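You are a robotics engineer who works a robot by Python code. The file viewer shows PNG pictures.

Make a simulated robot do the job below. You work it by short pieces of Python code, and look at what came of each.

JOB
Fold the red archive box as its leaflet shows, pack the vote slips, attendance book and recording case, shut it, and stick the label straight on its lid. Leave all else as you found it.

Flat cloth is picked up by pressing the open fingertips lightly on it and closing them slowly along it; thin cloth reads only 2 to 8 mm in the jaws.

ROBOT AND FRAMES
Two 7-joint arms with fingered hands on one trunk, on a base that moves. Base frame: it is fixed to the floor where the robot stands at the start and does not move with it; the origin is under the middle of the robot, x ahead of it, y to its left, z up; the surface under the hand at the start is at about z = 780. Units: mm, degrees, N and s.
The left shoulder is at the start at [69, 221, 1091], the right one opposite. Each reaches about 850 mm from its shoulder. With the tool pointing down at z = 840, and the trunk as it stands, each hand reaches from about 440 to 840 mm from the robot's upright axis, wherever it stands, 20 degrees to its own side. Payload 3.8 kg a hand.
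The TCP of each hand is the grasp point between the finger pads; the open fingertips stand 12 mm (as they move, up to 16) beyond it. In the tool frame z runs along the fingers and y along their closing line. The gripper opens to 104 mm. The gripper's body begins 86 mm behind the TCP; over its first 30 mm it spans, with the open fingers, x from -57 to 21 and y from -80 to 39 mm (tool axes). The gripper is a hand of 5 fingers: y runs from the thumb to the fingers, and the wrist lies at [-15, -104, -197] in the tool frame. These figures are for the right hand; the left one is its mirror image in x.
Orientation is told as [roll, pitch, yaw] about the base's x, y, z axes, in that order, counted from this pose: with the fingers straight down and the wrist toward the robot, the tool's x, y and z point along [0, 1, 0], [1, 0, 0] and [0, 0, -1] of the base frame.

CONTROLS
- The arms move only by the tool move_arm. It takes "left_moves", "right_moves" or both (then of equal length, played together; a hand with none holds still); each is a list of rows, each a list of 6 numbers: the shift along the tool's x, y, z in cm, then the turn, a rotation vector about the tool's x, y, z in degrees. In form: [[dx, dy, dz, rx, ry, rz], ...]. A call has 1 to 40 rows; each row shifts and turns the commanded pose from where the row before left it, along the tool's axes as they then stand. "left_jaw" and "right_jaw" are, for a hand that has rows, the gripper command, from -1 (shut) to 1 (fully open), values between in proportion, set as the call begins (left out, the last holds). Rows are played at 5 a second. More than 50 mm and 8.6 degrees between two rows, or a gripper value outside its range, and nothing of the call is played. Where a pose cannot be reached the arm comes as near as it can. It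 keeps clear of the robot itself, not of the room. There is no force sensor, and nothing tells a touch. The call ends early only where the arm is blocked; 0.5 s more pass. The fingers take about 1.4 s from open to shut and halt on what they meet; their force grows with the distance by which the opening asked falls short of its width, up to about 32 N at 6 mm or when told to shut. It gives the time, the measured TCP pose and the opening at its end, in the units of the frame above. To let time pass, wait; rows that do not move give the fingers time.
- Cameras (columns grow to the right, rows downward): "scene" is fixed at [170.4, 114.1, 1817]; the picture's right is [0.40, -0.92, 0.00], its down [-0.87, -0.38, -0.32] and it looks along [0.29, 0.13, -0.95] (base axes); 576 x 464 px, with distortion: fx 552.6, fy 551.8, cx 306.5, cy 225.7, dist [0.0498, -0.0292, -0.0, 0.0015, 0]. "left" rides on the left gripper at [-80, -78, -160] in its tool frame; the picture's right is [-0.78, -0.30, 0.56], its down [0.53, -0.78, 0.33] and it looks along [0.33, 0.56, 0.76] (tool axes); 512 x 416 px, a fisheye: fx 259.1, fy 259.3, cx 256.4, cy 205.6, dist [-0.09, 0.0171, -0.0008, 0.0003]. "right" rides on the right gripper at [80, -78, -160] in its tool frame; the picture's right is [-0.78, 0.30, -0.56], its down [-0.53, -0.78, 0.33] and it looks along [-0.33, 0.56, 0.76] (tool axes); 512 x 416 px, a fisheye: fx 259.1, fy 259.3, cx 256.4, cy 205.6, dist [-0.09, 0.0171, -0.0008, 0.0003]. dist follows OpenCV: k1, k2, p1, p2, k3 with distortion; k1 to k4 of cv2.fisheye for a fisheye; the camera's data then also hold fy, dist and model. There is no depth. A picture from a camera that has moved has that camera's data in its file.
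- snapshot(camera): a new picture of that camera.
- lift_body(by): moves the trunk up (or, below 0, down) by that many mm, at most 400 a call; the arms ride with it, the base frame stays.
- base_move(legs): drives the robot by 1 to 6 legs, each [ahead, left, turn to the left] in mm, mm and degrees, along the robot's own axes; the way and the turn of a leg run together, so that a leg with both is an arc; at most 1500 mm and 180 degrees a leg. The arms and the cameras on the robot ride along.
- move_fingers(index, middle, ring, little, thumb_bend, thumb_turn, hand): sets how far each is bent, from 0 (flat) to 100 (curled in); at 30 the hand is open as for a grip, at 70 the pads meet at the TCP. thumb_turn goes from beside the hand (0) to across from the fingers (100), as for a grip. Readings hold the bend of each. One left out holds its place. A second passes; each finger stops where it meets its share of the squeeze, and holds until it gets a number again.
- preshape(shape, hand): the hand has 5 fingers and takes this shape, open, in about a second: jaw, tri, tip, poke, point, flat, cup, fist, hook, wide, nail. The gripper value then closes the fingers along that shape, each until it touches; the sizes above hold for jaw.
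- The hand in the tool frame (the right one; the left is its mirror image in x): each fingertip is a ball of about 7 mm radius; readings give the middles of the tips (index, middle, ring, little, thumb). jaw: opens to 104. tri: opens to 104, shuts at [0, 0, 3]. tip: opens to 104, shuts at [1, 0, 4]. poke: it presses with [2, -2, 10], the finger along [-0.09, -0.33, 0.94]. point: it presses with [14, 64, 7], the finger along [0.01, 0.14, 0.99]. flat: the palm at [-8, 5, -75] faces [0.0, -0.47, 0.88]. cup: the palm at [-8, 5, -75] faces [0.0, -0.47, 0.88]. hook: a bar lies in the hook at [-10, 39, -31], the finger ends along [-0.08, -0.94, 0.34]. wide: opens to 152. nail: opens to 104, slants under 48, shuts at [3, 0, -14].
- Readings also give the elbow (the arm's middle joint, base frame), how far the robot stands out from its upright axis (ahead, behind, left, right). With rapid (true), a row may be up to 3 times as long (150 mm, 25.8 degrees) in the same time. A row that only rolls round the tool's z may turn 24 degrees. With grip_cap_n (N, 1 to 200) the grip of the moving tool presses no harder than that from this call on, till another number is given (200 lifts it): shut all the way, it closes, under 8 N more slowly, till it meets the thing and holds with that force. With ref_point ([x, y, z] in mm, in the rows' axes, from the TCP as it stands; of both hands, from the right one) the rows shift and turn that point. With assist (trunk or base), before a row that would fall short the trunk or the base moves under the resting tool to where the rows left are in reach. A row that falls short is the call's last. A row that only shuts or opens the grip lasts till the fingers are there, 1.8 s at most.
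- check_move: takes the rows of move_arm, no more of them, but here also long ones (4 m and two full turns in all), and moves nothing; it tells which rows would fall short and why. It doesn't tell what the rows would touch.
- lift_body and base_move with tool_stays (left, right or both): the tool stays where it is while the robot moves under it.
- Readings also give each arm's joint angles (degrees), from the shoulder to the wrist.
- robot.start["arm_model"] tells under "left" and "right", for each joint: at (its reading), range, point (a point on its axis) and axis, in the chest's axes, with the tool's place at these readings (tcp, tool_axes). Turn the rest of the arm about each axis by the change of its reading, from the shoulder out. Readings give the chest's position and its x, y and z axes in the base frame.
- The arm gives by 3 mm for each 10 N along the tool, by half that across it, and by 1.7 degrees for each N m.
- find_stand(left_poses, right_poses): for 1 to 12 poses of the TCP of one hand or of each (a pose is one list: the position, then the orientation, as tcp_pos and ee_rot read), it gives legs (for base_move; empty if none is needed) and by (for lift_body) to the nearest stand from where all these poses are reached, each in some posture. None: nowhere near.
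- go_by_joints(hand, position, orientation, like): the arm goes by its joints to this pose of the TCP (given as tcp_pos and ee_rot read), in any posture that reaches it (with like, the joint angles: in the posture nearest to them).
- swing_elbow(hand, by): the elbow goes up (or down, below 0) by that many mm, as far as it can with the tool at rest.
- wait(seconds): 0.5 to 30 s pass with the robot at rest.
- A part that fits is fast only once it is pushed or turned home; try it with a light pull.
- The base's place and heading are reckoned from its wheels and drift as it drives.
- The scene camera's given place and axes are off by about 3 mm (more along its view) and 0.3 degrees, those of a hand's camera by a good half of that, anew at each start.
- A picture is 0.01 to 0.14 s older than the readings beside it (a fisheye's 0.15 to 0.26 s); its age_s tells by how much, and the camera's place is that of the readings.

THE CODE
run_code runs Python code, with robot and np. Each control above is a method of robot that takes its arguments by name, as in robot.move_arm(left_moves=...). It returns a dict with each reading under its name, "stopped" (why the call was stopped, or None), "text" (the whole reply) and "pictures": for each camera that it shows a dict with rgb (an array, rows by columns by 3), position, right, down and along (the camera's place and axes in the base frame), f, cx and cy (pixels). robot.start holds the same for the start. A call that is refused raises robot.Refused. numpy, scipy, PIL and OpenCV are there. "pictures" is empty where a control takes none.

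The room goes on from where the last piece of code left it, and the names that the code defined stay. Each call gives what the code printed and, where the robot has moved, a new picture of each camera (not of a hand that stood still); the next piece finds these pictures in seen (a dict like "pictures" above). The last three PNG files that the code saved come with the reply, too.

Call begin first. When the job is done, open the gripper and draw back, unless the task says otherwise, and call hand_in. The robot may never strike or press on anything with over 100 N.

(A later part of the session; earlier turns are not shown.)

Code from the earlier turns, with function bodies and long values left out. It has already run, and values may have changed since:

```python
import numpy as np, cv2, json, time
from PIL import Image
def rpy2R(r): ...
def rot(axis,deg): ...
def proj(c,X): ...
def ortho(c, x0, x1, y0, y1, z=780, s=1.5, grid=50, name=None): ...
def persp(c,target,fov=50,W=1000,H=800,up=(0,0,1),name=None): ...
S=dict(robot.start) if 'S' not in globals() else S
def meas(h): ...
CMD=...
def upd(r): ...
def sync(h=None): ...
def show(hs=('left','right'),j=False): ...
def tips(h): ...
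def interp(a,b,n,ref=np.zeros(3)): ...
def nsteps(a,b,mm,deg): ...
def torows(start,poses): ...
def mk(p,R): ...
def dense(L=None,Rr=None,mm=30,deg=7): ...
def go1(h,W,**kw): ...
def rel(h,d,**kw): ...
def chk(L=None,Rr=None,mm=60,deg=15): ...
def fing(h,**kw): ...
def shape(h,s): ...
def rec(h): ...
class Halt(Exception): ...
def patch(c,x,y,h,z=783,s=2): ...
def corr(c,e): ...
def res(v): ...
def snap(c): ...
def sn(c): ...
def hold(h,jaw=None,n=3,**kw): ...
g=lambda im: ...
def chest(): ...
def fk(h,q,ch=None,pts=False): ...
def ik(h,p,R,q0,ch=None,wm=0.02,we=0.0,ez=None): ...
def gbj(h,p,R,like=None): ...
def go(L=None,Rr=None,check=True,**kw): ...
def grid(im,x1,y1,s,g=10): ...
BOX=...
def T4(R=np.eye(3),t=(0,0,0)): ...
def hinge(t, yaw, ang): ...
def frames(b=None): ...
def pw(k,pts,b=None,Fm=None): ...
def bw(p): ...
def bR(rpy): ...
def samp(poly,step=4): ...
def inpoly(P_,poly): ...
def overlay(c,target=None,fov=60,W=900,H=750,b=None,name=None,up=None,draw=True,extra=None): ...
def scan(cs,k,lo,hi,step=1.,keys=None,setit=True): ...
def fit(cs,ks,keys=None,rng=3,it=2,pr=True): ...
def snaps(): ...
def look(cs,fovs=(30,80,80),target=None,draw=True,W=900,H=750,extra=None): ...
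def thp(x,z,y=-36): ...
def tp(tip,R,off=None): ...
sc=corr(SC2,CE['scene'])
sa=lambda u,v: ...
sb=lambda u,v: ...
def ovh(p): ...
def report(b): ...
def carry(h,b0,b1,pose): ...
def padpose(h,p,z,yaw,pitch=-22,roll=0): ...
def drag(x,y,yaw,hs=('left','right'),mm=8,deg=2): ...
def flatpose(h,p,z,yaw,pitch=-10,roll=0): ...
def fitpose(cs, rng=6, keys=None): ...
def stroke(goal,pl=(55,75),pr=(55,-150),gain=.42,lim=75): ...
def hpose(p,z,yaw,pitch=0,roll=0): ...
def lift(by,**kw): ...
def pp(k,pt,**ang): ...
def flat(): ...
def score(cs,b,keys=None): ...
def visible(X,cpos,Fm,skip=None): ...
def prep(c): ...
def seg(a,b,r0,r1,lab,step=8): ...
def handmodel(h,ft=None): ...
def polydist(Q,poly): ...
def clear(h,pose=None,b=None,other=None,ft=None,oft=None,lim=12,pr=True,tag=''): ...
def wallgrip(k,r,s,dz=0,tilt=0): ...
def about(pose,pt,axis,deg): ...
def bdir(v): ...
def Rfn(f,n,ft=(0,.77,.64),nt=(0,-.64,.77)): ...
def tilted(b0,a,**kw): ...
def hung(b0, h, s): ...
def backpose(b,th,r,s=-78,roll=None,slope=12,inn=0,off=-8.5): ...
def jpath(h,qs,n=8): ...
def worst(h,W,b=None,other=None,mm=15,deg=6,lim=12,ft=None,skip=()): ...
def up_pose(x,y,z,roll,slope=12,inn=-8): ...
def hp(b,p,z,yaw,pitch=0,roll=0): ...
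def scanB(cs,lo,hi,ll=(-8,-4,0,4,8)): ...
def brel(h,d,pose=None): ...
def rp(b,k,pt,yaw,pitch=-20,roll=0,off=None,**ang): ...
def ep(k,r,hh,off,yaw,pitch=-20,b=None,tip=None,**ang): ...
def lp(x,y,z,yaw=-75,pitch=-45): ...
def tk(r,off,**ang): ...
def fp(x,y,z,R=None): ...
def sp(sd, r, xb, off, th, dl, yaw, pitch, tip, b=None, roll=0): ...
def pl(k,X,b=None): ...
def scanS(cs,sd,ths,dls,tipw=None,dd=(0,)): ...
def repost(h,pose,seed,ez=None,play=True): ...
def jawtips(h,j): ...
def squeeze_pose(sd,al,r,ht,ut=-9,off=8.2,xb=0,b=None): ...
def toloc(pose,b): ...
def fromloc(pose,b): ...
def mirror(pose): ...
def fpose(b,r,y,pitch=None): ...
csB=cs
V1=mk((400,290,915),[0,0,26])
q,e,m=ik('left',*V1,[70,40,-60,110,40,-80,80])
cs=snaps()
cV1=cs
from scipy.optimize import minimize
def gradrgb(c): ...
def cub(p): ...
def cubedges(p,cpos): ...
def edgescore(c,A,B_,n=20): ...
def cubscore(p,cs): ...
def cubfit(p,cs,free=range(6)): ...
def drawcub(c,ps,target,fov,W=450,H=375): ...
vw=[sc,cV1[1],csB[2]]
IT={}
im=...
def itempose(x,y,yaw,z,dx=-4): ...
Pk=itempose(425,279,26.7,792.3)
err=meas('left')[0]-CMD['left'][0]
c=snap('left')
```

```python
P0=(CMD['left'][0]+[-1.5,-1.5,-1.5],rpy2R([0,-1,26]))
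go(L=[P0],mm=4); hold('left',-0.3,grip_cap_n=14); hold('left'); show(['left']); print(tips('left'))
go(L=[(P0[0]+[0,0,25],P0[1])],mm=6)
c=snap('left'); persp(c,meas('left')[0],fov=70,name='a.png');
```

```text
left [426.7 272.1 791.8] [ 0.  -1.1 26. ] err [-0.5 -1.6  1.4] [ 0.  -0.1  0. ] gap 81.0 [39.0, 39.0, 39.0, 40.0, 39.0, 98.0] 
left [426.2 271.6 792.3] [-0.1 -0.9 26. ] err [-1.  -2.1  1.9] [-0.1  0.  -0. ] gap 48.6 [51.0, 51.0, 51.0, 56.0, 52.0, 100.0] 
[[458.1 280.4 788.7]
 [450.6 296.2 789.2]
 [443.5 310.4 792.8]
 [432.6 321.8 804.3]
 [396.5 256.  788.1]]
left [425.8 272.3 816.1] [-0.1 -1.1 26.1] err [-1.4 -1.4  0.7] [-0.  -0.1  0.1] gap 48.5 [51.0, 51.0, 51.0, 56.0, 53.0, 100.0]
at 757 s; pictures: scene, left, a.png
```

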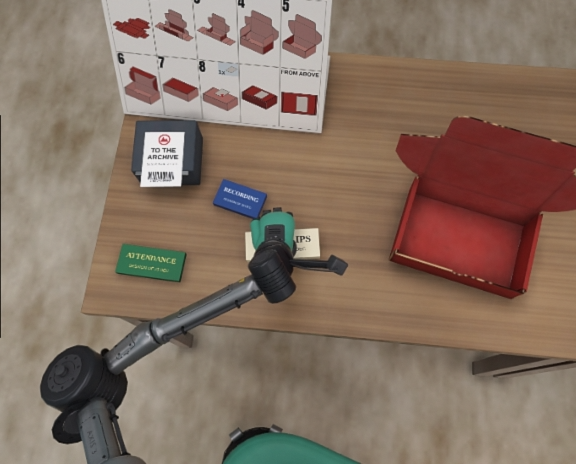

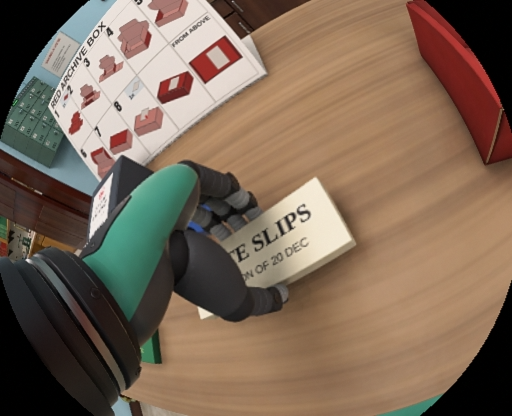

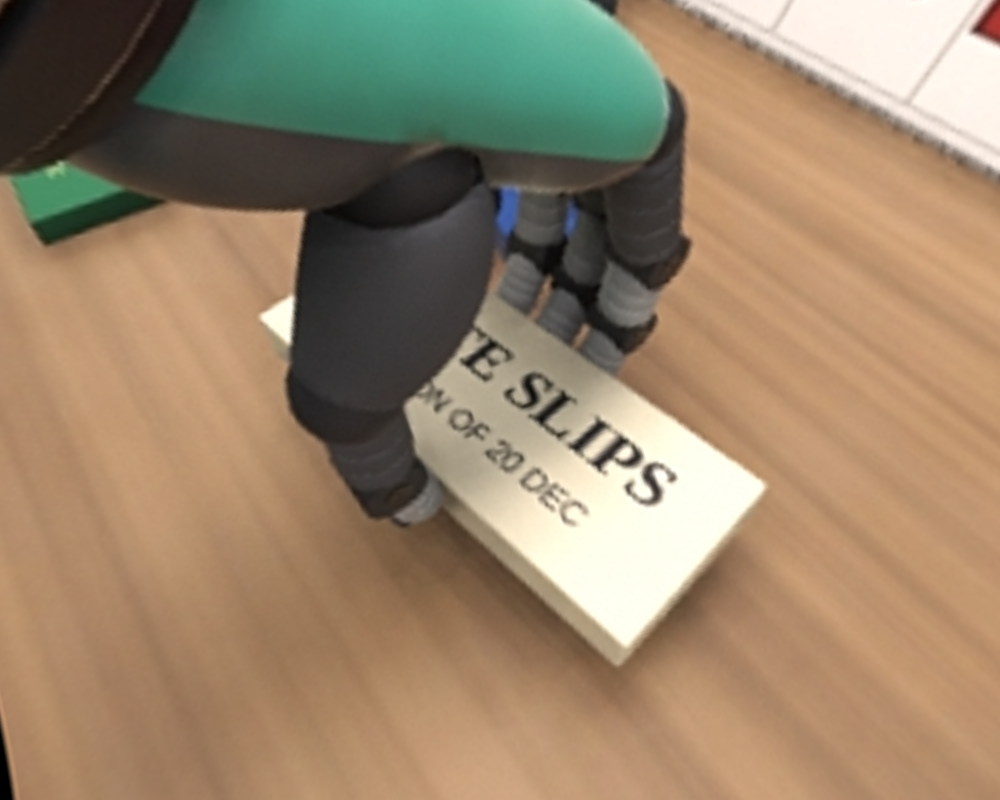

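```python
def boxplace(z,bx=-4,by=0,pitch=-1):
    p=pw('floor',(bx,by-3)); return (np.r_[p[:2],z],rpy2R([0,pitch,BOX['yaw']]))
Up=(np.r_[CMD['left'][0][:2],905],CMD['left'][1]); Ov=boxplace(905); Dn=boxplace(802)
worst('left',[Up,Ov,Dn],lim=25); chk(L=[Up,Ov,Dn])
go(L=[Up],mm=15); go(L=[Ov],mm=22,deg=5); show(['left'],True)
cs=snaps(); look(cs,fovs=(30,80),target=pw('floor',(0,0,60)));
```

```text
left 36 steps; nearest: {'slips': (19, 'thumbtip', 0), 'lid': (21, 'middle', 34), 'F': (18, 'thumb', 35), 'B': (20, 'middle', 35), 'floor': (9, 'thumbtip', 35), 'table': (12, 'indextip', 35)}
10 every row is in reach
left fingertips at the last pose, as now bent (base frame): [[594.0, -38.0, 799.0], [592.0, -21.0, 799.0], [590.0, -6.0, 802.0], [585.0, 9.0, 815.0], [527.0, -39.0, 798.0]]
left [427.2 273.7 906. ] [ 0.  -1.1 26.1] err [0. 0. 1.] [ 0.  -0.1  0.1] gap 48.5 [51.0, 51.0, 51.0, 56.0, 53.0, 100.0] 
left [561.6 -33.3 904.2] [ 0.2 -1.2  5.6] err [-1.1  2.3 -0.8] [ 0.2 -0.2  0. ] gap 48.2 [51.0, 51.0, 51.0, 56.0, 52.0, 100.0] 
left [561.6 -33.3 904.2] [ 0.2 -1.2  5.6] err [-1.1  2.3 -0.8] [ 0.2 -0.2  0. ] gap 48.2 [51.0, 51.0, 51.0, 56.0, 52.0, 100.0] [83.5, -1.9, -54.1, 57.2, 23.5, -83.2, 49.7]
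at 762 s; pictures: scene, left, a.png, b.png, c.png
```

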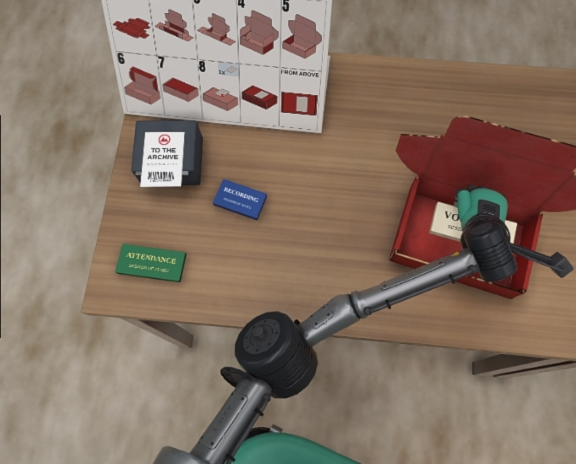

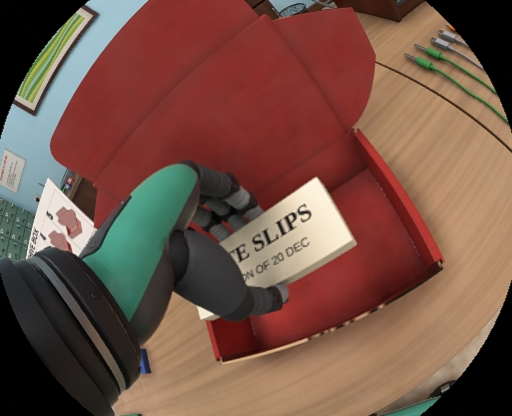

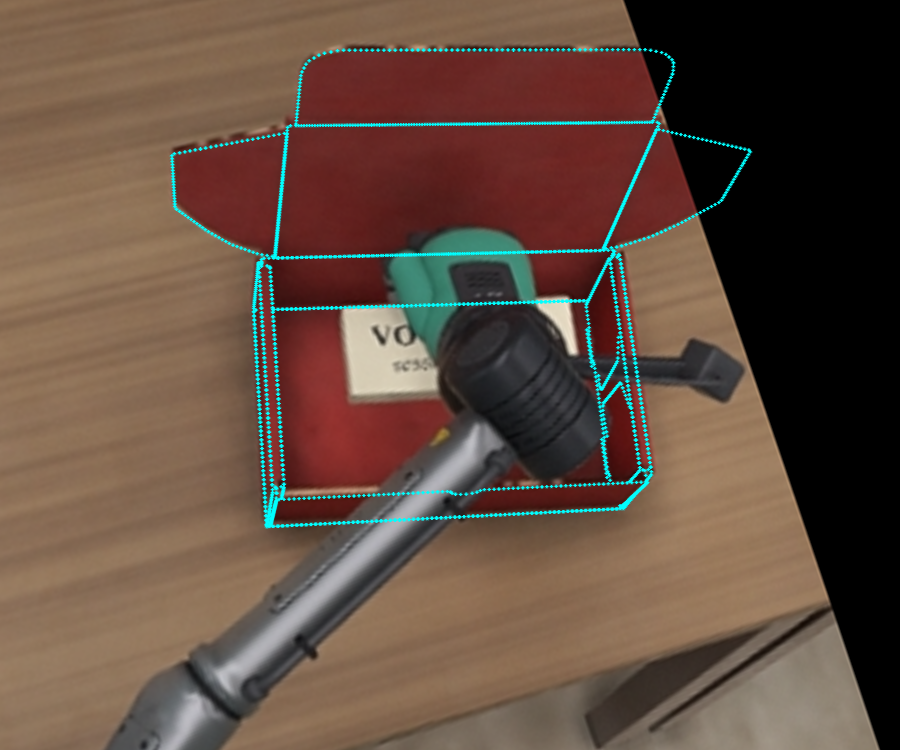

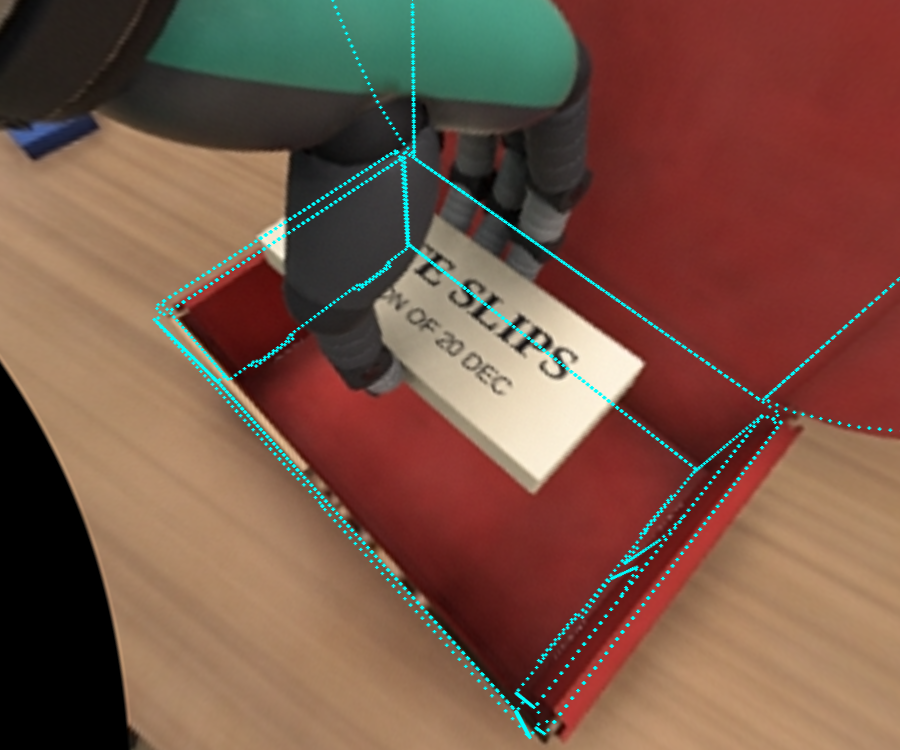

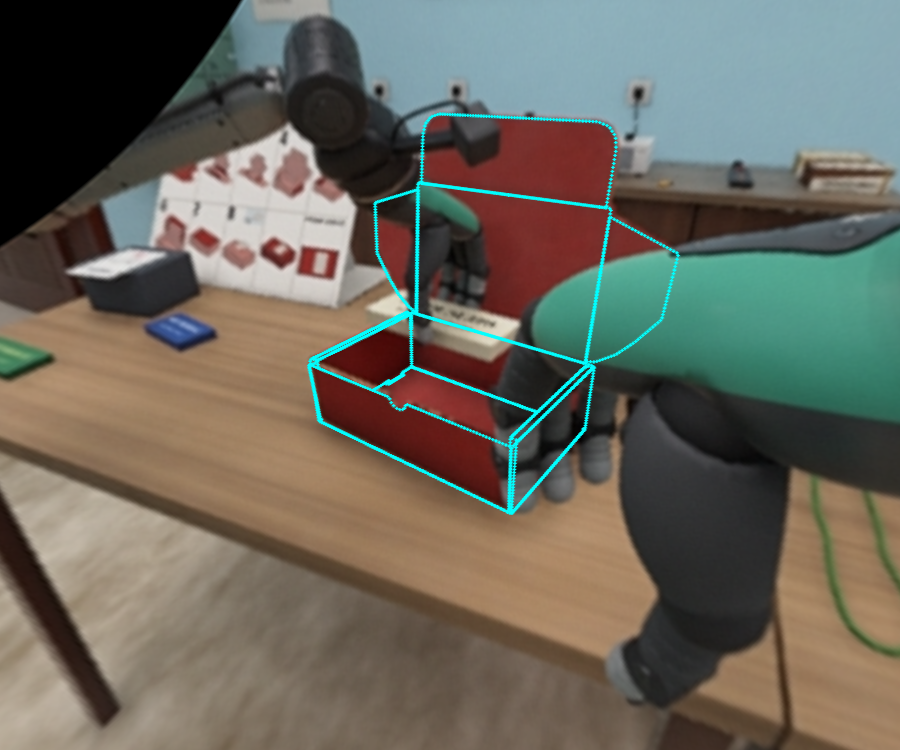

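```python
go(L=[boxplace(806,by=-4)],mm=12); go(L=[boxplace(793.5,by=-4)],mm=4)
hold('left',0.25); hold('left',n=2); show(['left'])
go(L=[boxplace(905,by=-4)],mm=15)
cs=snaps(); look(cs,fovs=(30,80),target=pw('floor',(0,0,20)),draw=False);
```

```text
left [562.8 -39.1 805. ] [-0.1 -1.4  5.4] err [-0.3  0.5 -1. ] [-0.1 -0.4 -0.2] gap 48.2 [51.0, 51.0, 51.0, 56.0, 52.0, 100.0] 
left [561.2 -39.3 795.4] [-0.1 -1.2  5.5] err [-1.9  0.3  1.9] [-0.1 -0.2 -0.1] gap 48.7 [51.0, 51.0, 51.0, 56.0, 52.0, 100.0] 
left [561.8 -39.7 795.9] [-0.1 -1.1  5.5] err [-1.3 -0.1  2.4] [-0.1 -0.1 -0.1] gap 66.0 [45.0, 45.0, 45.0, 44.0, 45.0, 99.0] 
left [562.4 -39.8 903.4] [ 0.  -1.3  5.6] err [-0.7 -0.2 -1.6] [ 0.  -0.3 -0. ] gap 65.3 [45.0, 45.0, 45.0, 44.0, 45.0, 99.0]
at 770 s; pictures: scene, left, a.png, b.png, c.png
```

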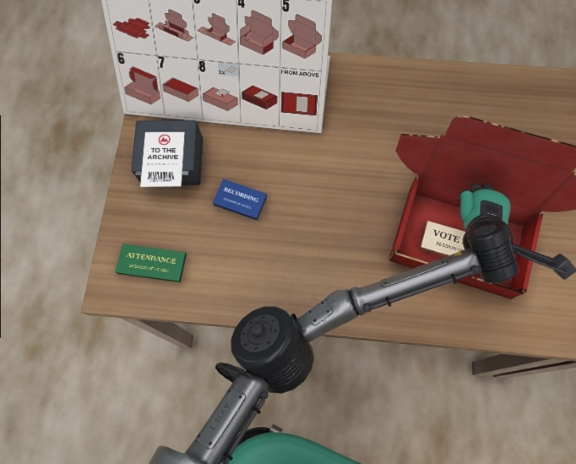

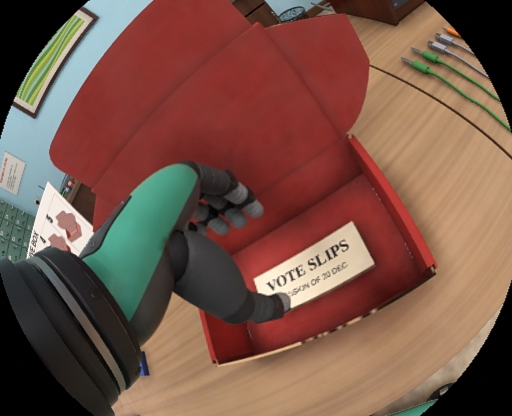

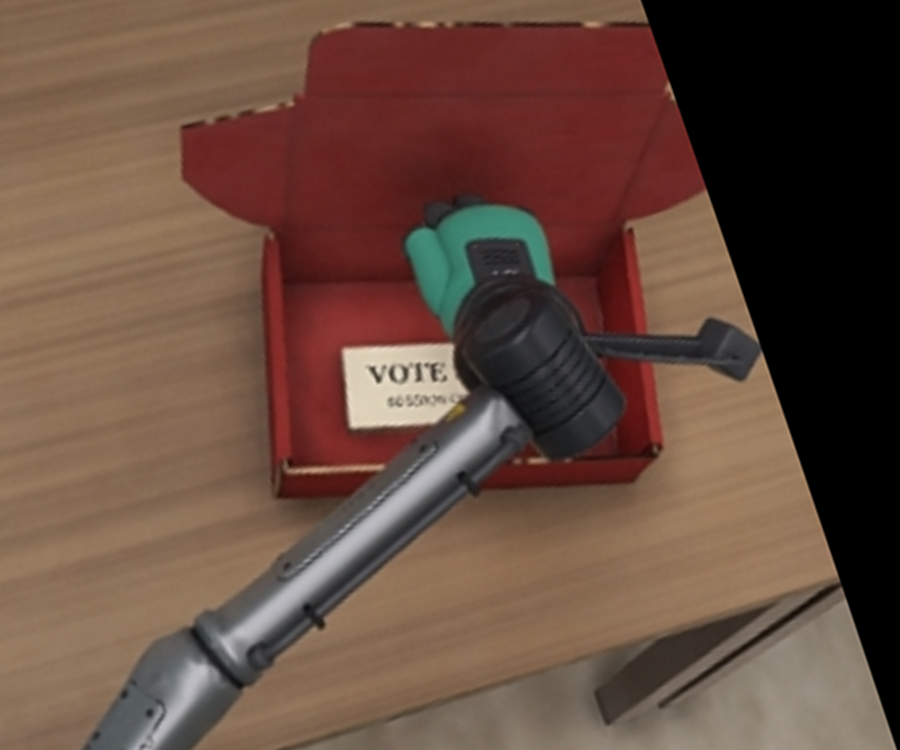

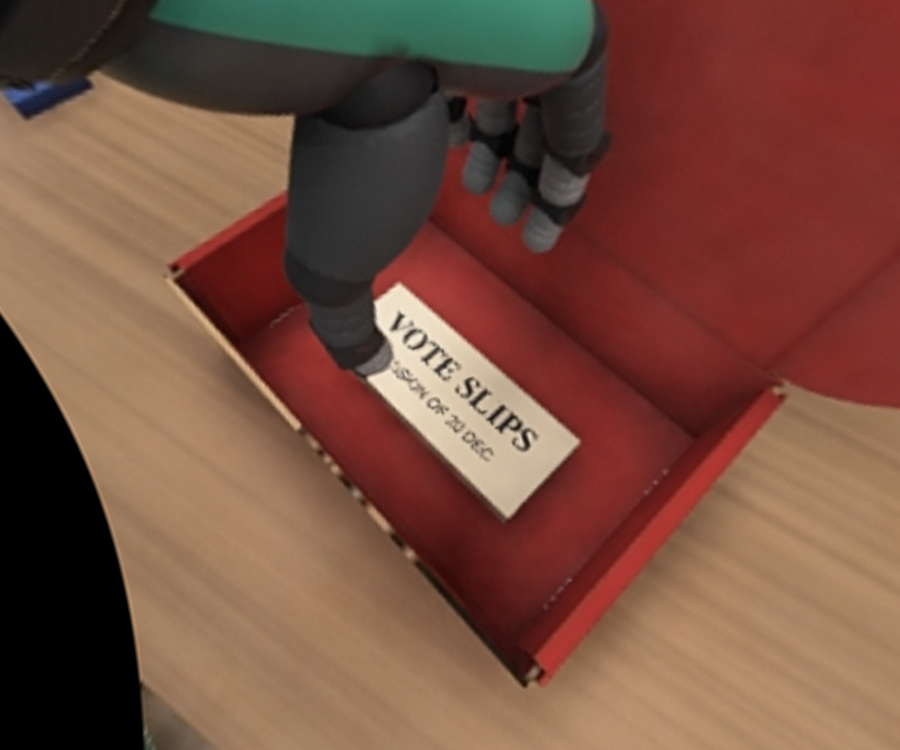

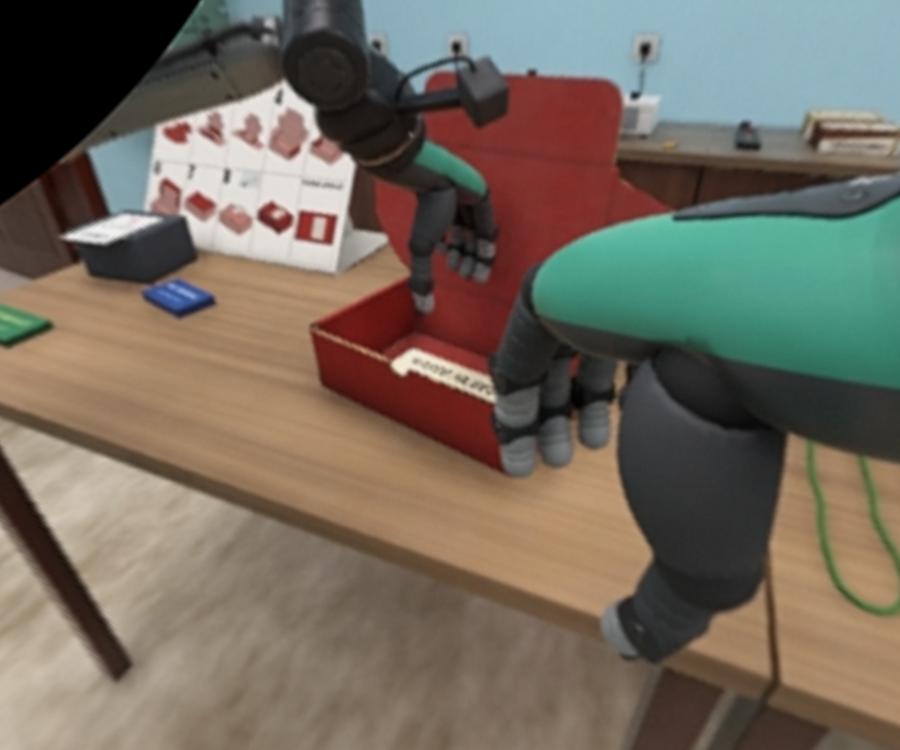

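```python
Pk=itempose(293,495,15.5,792)
Wv=[mk((345,300,915),[0,0,12]),(np.r_[Pk[0][:2],880],Pk[1])]
worst('left',Wv,lim=40); chk(L=Wv+[Pk])
go(L=Wv,lj=0.6); show(['left'],True)
c=snap('left'); p=cubfit(IT['book'],[c],free=(0,1,2)); print(p.round(1)); cBk=c
Image.fromarray(drawcub(c,[p],(293,495,790),70,900,750)).save('a.png')
```

```text
left 41 steps; nearest: {'lid': (31, 'middle', 0)}
13 every row is in reach
left fingertips at the last pose, as now bent (base frame): [[331.0, 496.0, 788.0], [326.0, 512.0, 788.0], [323.0, 529.0, 792.0], [321.0, 543.0, 804.0], [252.0, 480.0, 789.0]]
left [290.4 489.9 879.8] [-0.2 -0.2 15.4] err [-3.7 -1.2 -0.2] [-0.1 -0.2 -0.1] gap 82.7 [38.0, 38.0, 38.0, 38.0, 39.0, 99.0] 
left [290.4 489.9 879.8] [-0.2 -0.2 15.4] err [-3.7 -1.2 -0.2] [-0.1 -0.2 -0.1] gap 82.7 [38.0, 38.0, 38.0, 38.0, 39.0, 99.0] [50.1, 118.7, -55.1, 121.1, 80.2, -35.1, 37.8]
[297.8 495.6  15.8  59.2 122.8  11.3]
at 775 s; pictures: scene, left, a.png
```

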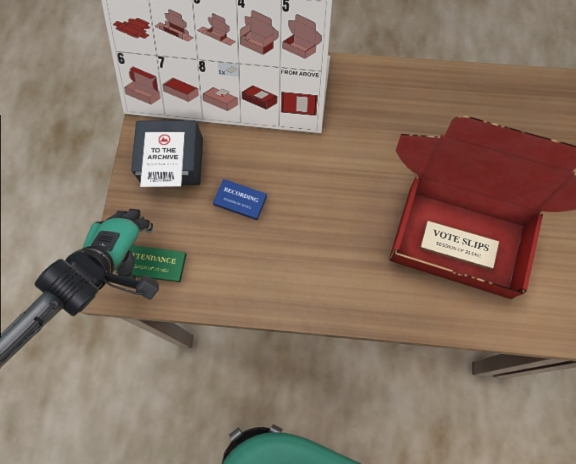

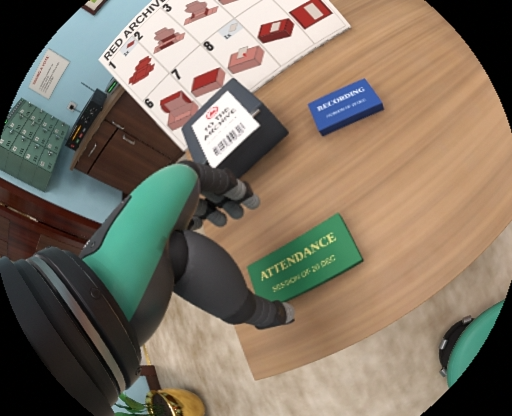

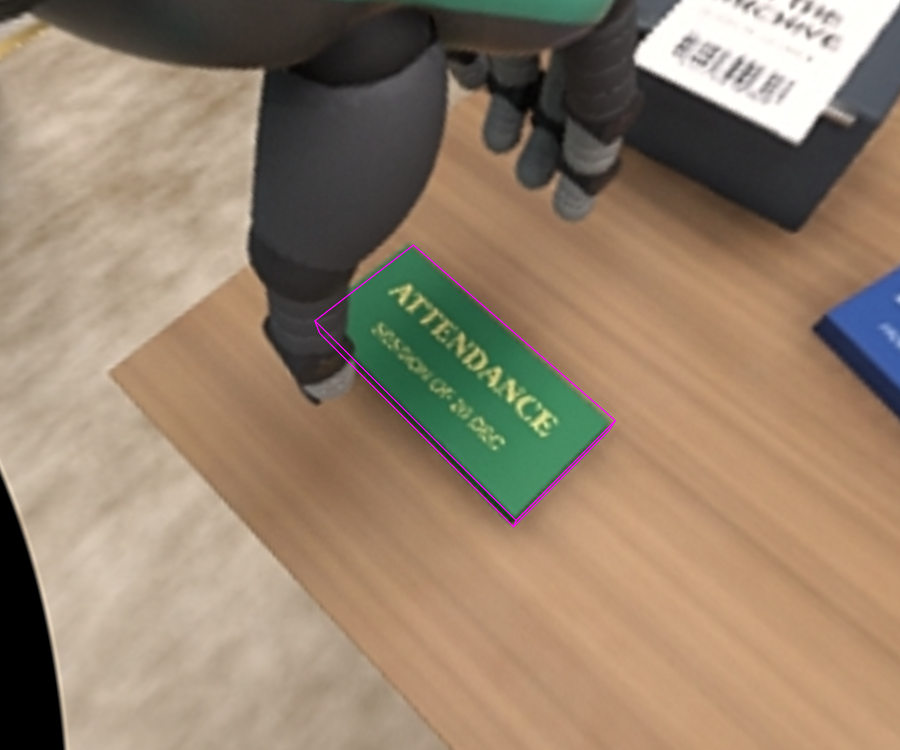

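```python
def down_to(h,P,above=10,mm=12,zc=0.0):
    go1(h,[(P[0]+[0,0,above],P[1])],mm=mm,quiet=True)
    err=meas(h)[0]-CMD[h][0]; err[2]=zc
    go1(h,[(P[0]-err,P[1])],mm=4)
p_,R_=itempose(297,495.6,15.8,790.3); Pk=(p_,rpy2R([0,-1,15.8]))
down_to('left',Pk); print(tips('left'))
c=snap('left'); print(cubfit(p,[c],free=(0,1,2)).round(1))
hold('left',-0.3,grip_cap_n=14); hold('left'); show(['left']); print(tips('left'))
rel('left',[0,0,25],mm=6)
c=snap('left'); persp(c,meas('left')[0],fov=70,name='a.png');
```

```text
left [298.7 490.1 801.5] [-0.4  0.5 15.6] err [-0.2 -4.5 11.2] [-0.8  1.3 -0.2] gap 83.1 [38.0, 38.0, 38.0, 38.0, 38.0, 99.0] [45.7, 109.4, -60.8, 116.5, 63.7, -30.4, 48.7]
Traceback (most recent call last):
  File "code121", line 6, in <module>
    down_to('left',Pk); print(tips('left'))
    ~~~~~~~^^^^^^^^^^^
  File "code121", line 4, in down_to
    go1(h,[(P[0]-err,P[1])],mm=4)
    ~~~^^^^^^^^^^^^^^^^^^^^^^^^^^
Halt: move fell short
at 777 s; pictures: scene, left
```

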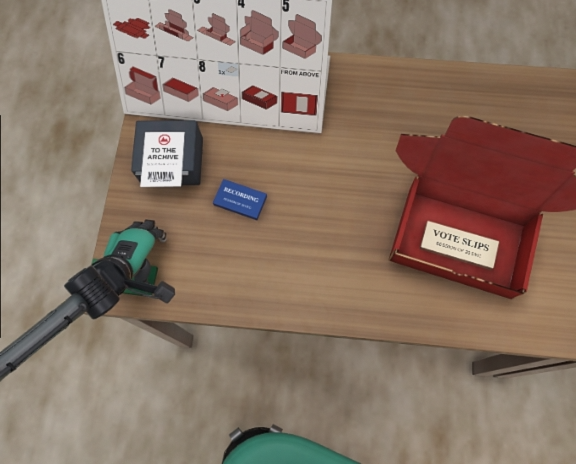

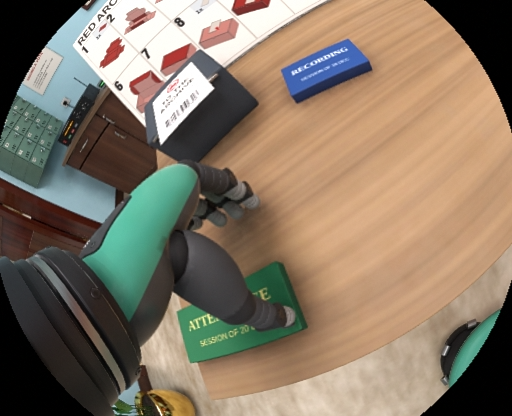

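```python
print(LAST['text'][:1500])
CMD['left']=(np.array([298.9,494.6,790.3]),rpy2R([0,-1,15.8]))
go(L=[(CMD['left'][0]+[0,-3,22],CMD['left'][1])],mm=5); show(['left'],True)
c=snap('left'); s=snap('scene')
ortho(s,130,420,330,680,z=791,s=2.2,name='a.png'); ortho(c,130,420,330,680,z=791,s=2.2,name='b.png');
```

```text
time_s: 777.4
left_tcp_pos: [298.7, 490.1, 801.5]
left_ee_rot: [-0.4, 0.5, 15.6]
left_finger_gap: 83.1
left_shape: jaw
left_bend: [38.0, 38.0, 38.0, 38.0, 38.0, 99.0]
left_fingertips: [[-5.9, 48.3, 4.1], [11.3, 49.3, 3.0], [27.3, 48.6, -0.1], [42.7, 50.0, -14.6], [1.0, -52.5, 2.2]]
left_joint angles: [45.7, 109.4, -60.8, 116.5, 63.7, -30.4, 48.7]
left_elbow: [-91.0, 507.5, 1157.1]
right_tcp_pos: [339.7, -290.4, 962.0]
right_ee_rot: [-0.1, -10.0, 60.0]
right_finger_gap: 53.6
right_shape: jaw
right_bend: [49.0, 49.0, 49.0, 49.0, 51.0, 100.0]
right_fingertips: [[5.6, 34.2, 4.4], [-11.6, 34.3, 4.5], [-26.6, 35.2, 0.1], [-42.1, 37.5, -11.9], [-0.7, -35.5, 3.0]]
right_joint angles: [98.9, 88.8, -78.9, 111.2, 123.2, -60.9, -43.5]
right_elbow: [-25.7, -513.5, 1096.3]
left joints allow a turn about the tool's z of: [10.0, -140.0]
trunk travel left (down, up): [-175.0, 281.0]
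robot x, y, heading: [-129.7, -6.1, 0.1]
stands out: [536.0, 344.0, 564.0, 576.0]
chest position: [-103.3, -1.1, 1099.7]
chest axes: [[0.9786, 0.0014, -0.2059], [-0.001, 1.0, 0.002], [0.2059, -0.0018, 0.9786]]
left [297.3 492.7 812.7] [-0.1 -1.  15.8] err [-1.6  1.1  0.4] [-0.1 -0.  -0. ] gap 82.3 [38.0, 38.0, 38.0, 38.0, 39.0, 98.0] 
left [297.3 492.7 812.7] [-0.1 -1.  15.8] err [-1.6  1.1  0.4] [-0.1 -0.  -0. ] gap 82.3 [38.0, 38.0, 38.0, 38.0, 39.0, 98.0] [46.9, 111.7, -61.4, 118.7, 61.7, -29.7, 51.2]
at 779 s; pictures: scene, left, a.png, b.png
```

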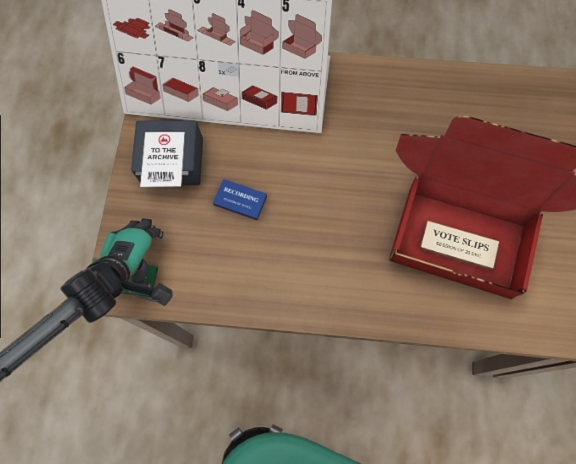

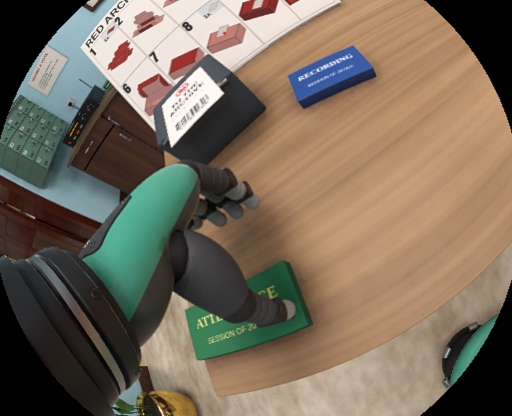

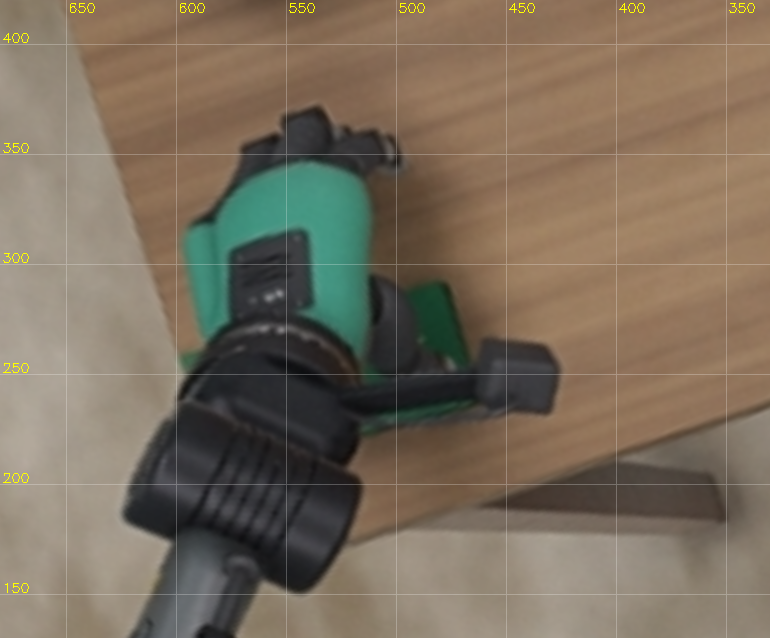

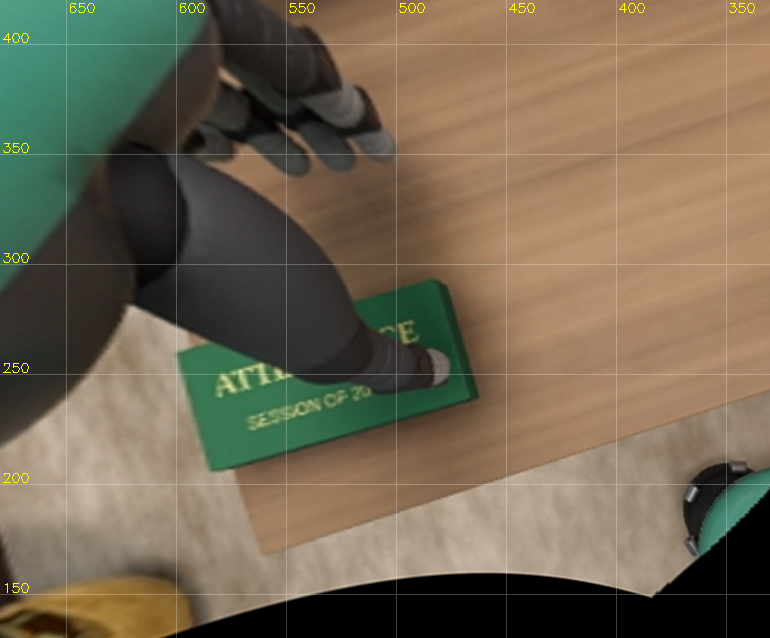

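```python
p=IT['book'].copy(); p[:3]=(250,531,15.5); p=cubfit(p,[c],free=(0,1,2)); print(p.round(1))
R_=rpy2R([0,-1,p[2]]); p_=itempose(p[0],p[1],p[2],850)[0]
rel('left',[0,0,38],mm=8); go(L=[(p_,R_)],mm=10); show(['left'],True)
c=snap('left'); p=cubfit(p,[c],free=(0,1,2)); print(p.round(1))
Image.fromarray(drawcub(c,[p],(p[0],p[1],790),70,900,750)).save('a.png')
```

```text
[249.6 533.6  16.   59.2 122.8  11.3]
left [296.4 489.6 851.4] [-0.1 -1.  15.8] err [-2.5 -2.   1.1] [-0.1 -0.  -0. ] gap 82.3 [38.0, 38.0, 38.0, 38.0, 39.0, 98.0] 
left [249.2 528.9 848.3] [-0.2 -1.1 16.3] err [-1.5 -0.8 -1.7] [-0.2 -0.2  0.3] gap 82.3 [38.0, 38.0, 38.0, 38.0, 39.0, 98.0] 
left [249.2 528.9 848.3] [-0.2 -1.1 16.3] err [-1.5 -0.8 -1.7] [-0.2 -0.2  0.3] gap 82.3 [38.0, 38.0, 38.0, 38.0, 39.0, 98.0] [48.0, 125.0, -65.3, 120.6, 81.5, -21.5, 33.3]
[248.9 533.4  17.   59.2 122.8  11.3]
at 782 s; pictures: scene, left, a.png
```

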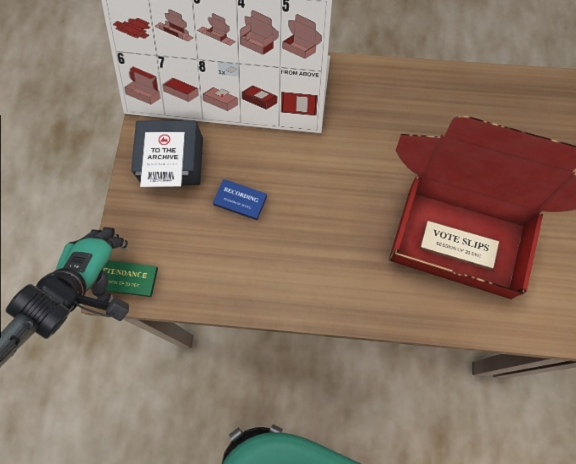

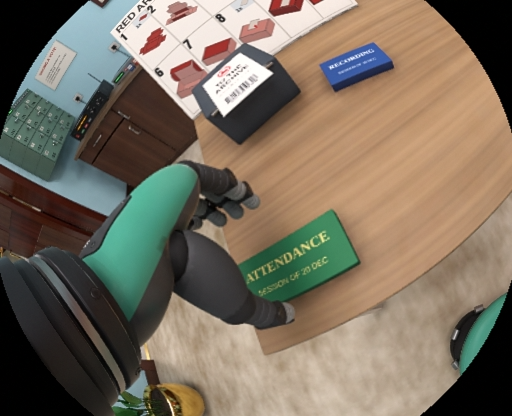

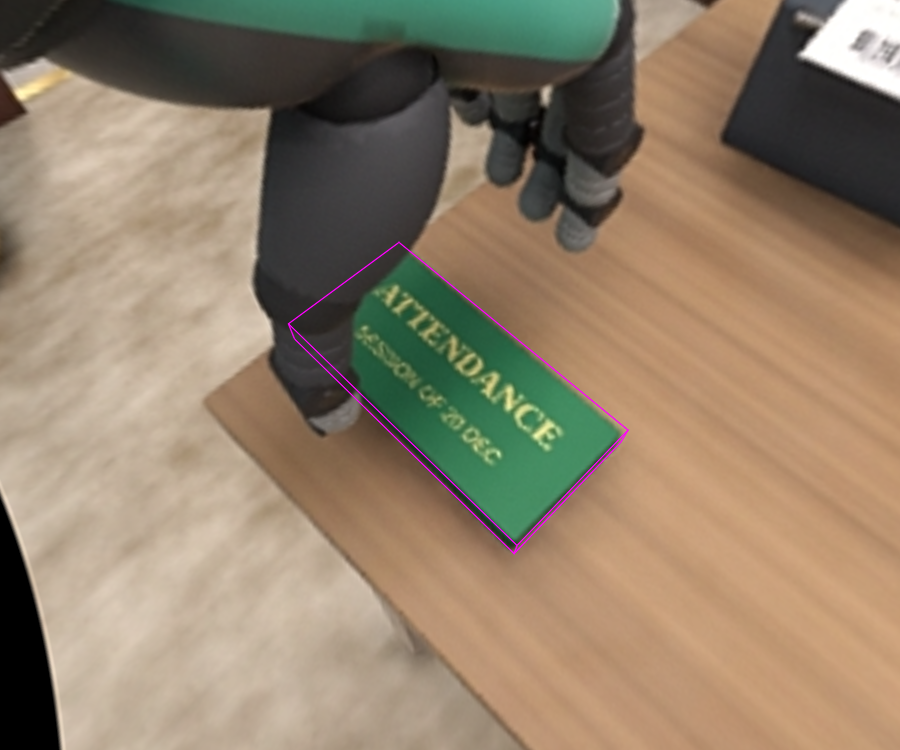

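```python
def staged(p,zs,pitch=-1):
    R_=rpy2R([0,pitch,p[2]]); err=np.zeros(3); q=p
    for z in zs:
        go(L=[(itempose(p[0],p[1],p[2],z)[0]-err,R_)],mm=5)
        err=meas('left')[0]-CMD['left'][0]; err[2]=0; err*=0.7
        c=snap('left'); q=cubfit(p,[c],free=(0,1,2)); print(z,q[:3].round(1),round(cubscore(q,[c])))
        if np.linalg.norm(q[:2]-p[:2])>6: print('moved'); break
    Image.fromarray(drawcub(c,[q],(q[0],q[1],790),70,900,750)).save('a.png'); return q
p[:3]=(248.8,533.4,16.3); q=staged(p,[830,812,802,790.3]); print(tips('left'))
```

```text
left [247.2 529.3 828.2] [-0.3 -1.1 16.4] err [-2.7 -0.3 -1.8] [-0.3 -0.2  0.1] gap 82.3 [38.0, 38.0, 38.0, 38.0, 39.0, 98.0] 
830 [247.  533.4  16. ] 158
left [248.5 529.4 810.5] [-0.2 -1.  16.2] err [-3.3 -0.3 -1.5] [-0.2 -0.1 -0.1] gap 82.3 [38.0, 38.0, 38.0, 38.0, 39.0, 98.0] 
812 [246.5 533.5  15.8] 157
left [249.9 528.8 801.7] [-0.1 -1.  16.3] err [-2.4 -1.  -0.3] [-0.1 -0.  -0. ] gap 82.3 [38.0, 38.0, 38.0, 38.0, 39.0, 98.0] 
802 [247.  533.7  15.9] 157
left [249.9 530.2 791.1] [-0.1 -1.  16.3] err [-1.7 -0.1  0.8] [-0.1 -0.  -0. ] gap 82.3 [38.0, 38.0, 38.0, 38.0, 39.0, 99.0] 
790.3 [250.8 532.8  16.4] 166
[[298.  538.1 787.9]
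 [294.1 554.9 788.9]
 [288.9 570.  792. ]
 [285.6 585.2 806.5]
 [200.8 515.7 787.9]]
at 787 s; pictures: scene, left, a.png
```

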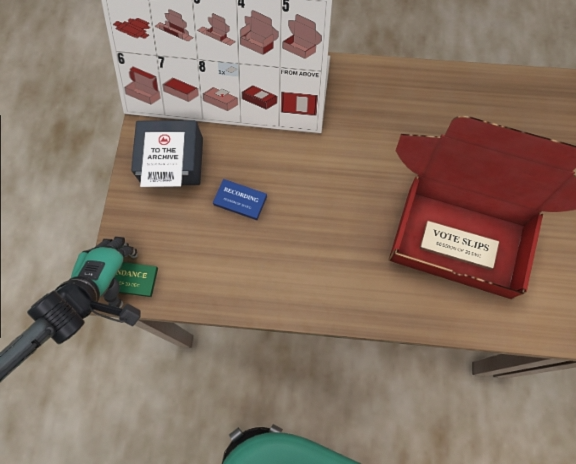

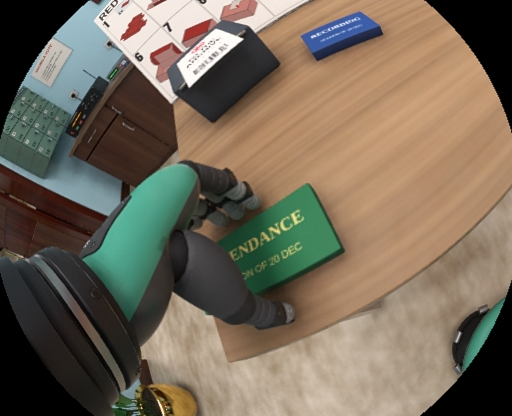

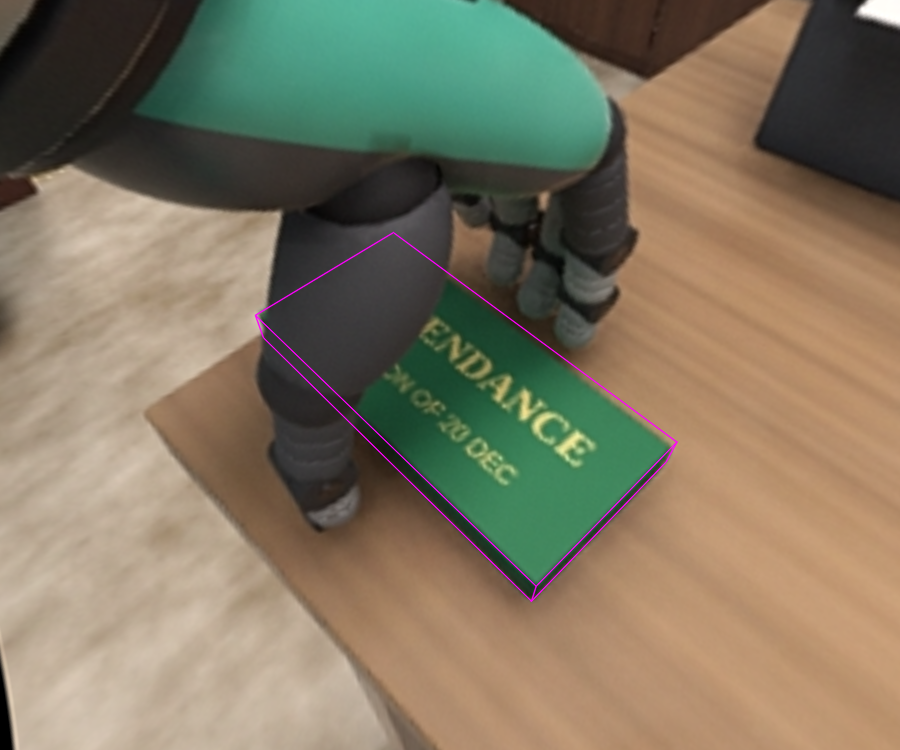

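```python
hold('left',-0.3,grip_cap_n=14); hold('left'); show(['left']); print(tips('left'))
rel('left',[0,0,8],mm=4)
c=snap('left'); persp(c,meas('left')[0],fov=70,name='a.png');
```

```text
left [248.3 529.4 791.6] [-0.1 -0.6 16.3] err [-3.3 -0.9  1.3] [-0.2  0.4 -0. ] gap 50.7 [52.0, 52.0, 52.0, 57.0, 49.0, 100.0] 
[[278.7 531.9 788.5]
 [273.9 548.5 788.6]
 [269.7 565.6 791.2]
 [262.3 578.9 804.2]
 [212.1 519.  788.6]]
left [248.4 529.1 797.7] [-0.2 -0.9 16.1] err [-3.2 -1.2 -0.6] [-0.2  0.  -0.2] gap 50.3 [52.0, 52.0, 52.0, 57.0, 50.0, 100.0]
at 789 s; pictures: scene, left, a.png
```

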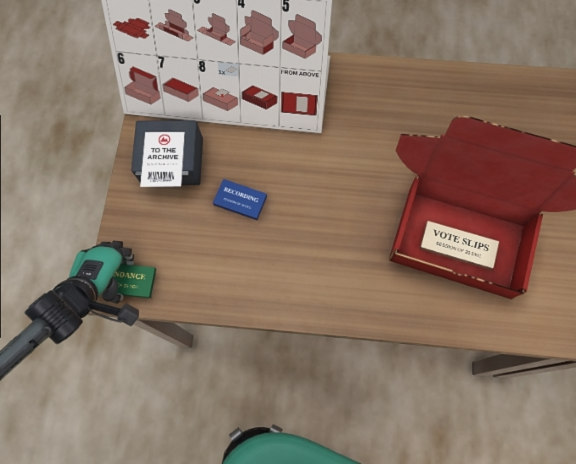

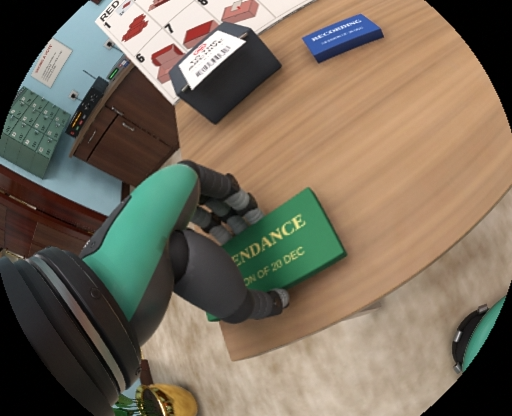

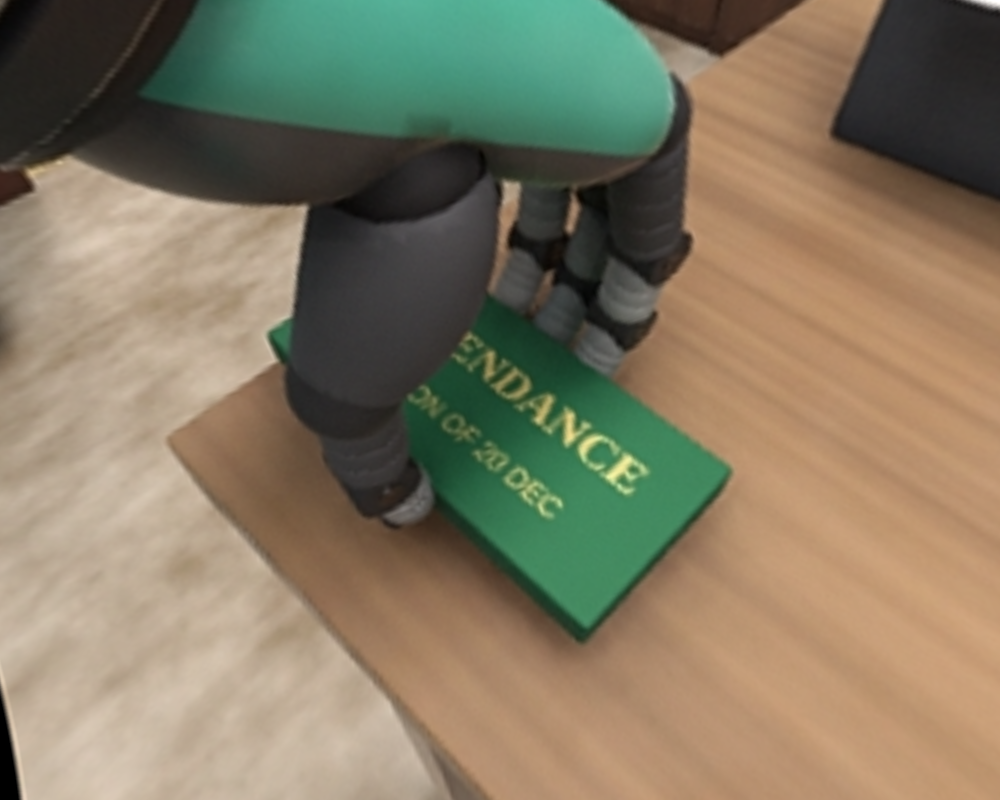

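```python
R_=CMD['left'][1]
Wv=[(np.r_[CMD['left'][0][:2],825],R_),mk((300,430,835),[0,-1,14]),mk((385,260,860),[0,-1,10])]
chk(L=Wv+[mk((430,170,905),[0,-1,8]),boxplace(905,by=-4),boxplace(808,by=-4)])
go(L=Wv,mm=14); show(['left'],True)
c=snap('left')
if S['left_finger_gap']>45:
    go(L=[mk((430,170,905),[0,-1,8]),boxplace(905,by=-4)],mm=18); show(['left'],True)
cs=snaps(); look(cs,fovs=(30,80),target=pw('floor',(0,0,20)),draw=False);
```

```text
16 every row is in reach
left fingertips at the last pose, as now bent (base frame): [[593.0, -42.0, 804.0], [592.0, -25.0, 804.0], [590.0, -8.0, 808.0], [585.0, 6.0, 820.0], [526.0, -43.0, 804.0]]
left [383.8 258.8 857.7] [ 0.2 -1.  10. ] err [-1.2 -1.2 -2.3] [0.2 0.  0. ] gap 49.6 [52.0, 52.0, 52.0, 57.0, 50.0, 100.0] 
left [383.8 258.8 857.7] [ 0.2 -1.  10. ] err [-1.2 -1.2 -2.3] [0.2 0.  0. ] gap 49.6 [52.0, 52.0, 52.0, 57.0, 50.0, 100.0] [59.1, 68.8, -50.5, 124.7, 44.5, -78.1, 61.4]
left [560.2 -40.9 905.1] [ 0.2 -1.2  6.1] err [-2.9 -1.3  0.1] [ 0.2 -0.2  0.5] gap 49.7 [52.0, 52.0, 52.0, 57.0, 50.0, 100.0] 
left [560.2 -40.9 905.1] [ 0.2 -1.2  6.1] err [-2.9 -1.3  0.1] [ 0.2 -0.2  0.5] gap 49.7 [52.0, 52.0, 52.0, 57.0, 50.0, 100.0] [88.7, -0.7, -63.4, 55.5, 32.1, -81.2, 54.4]
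at 799 s; pictures: scene, left, a.png, b.png, c.png
```

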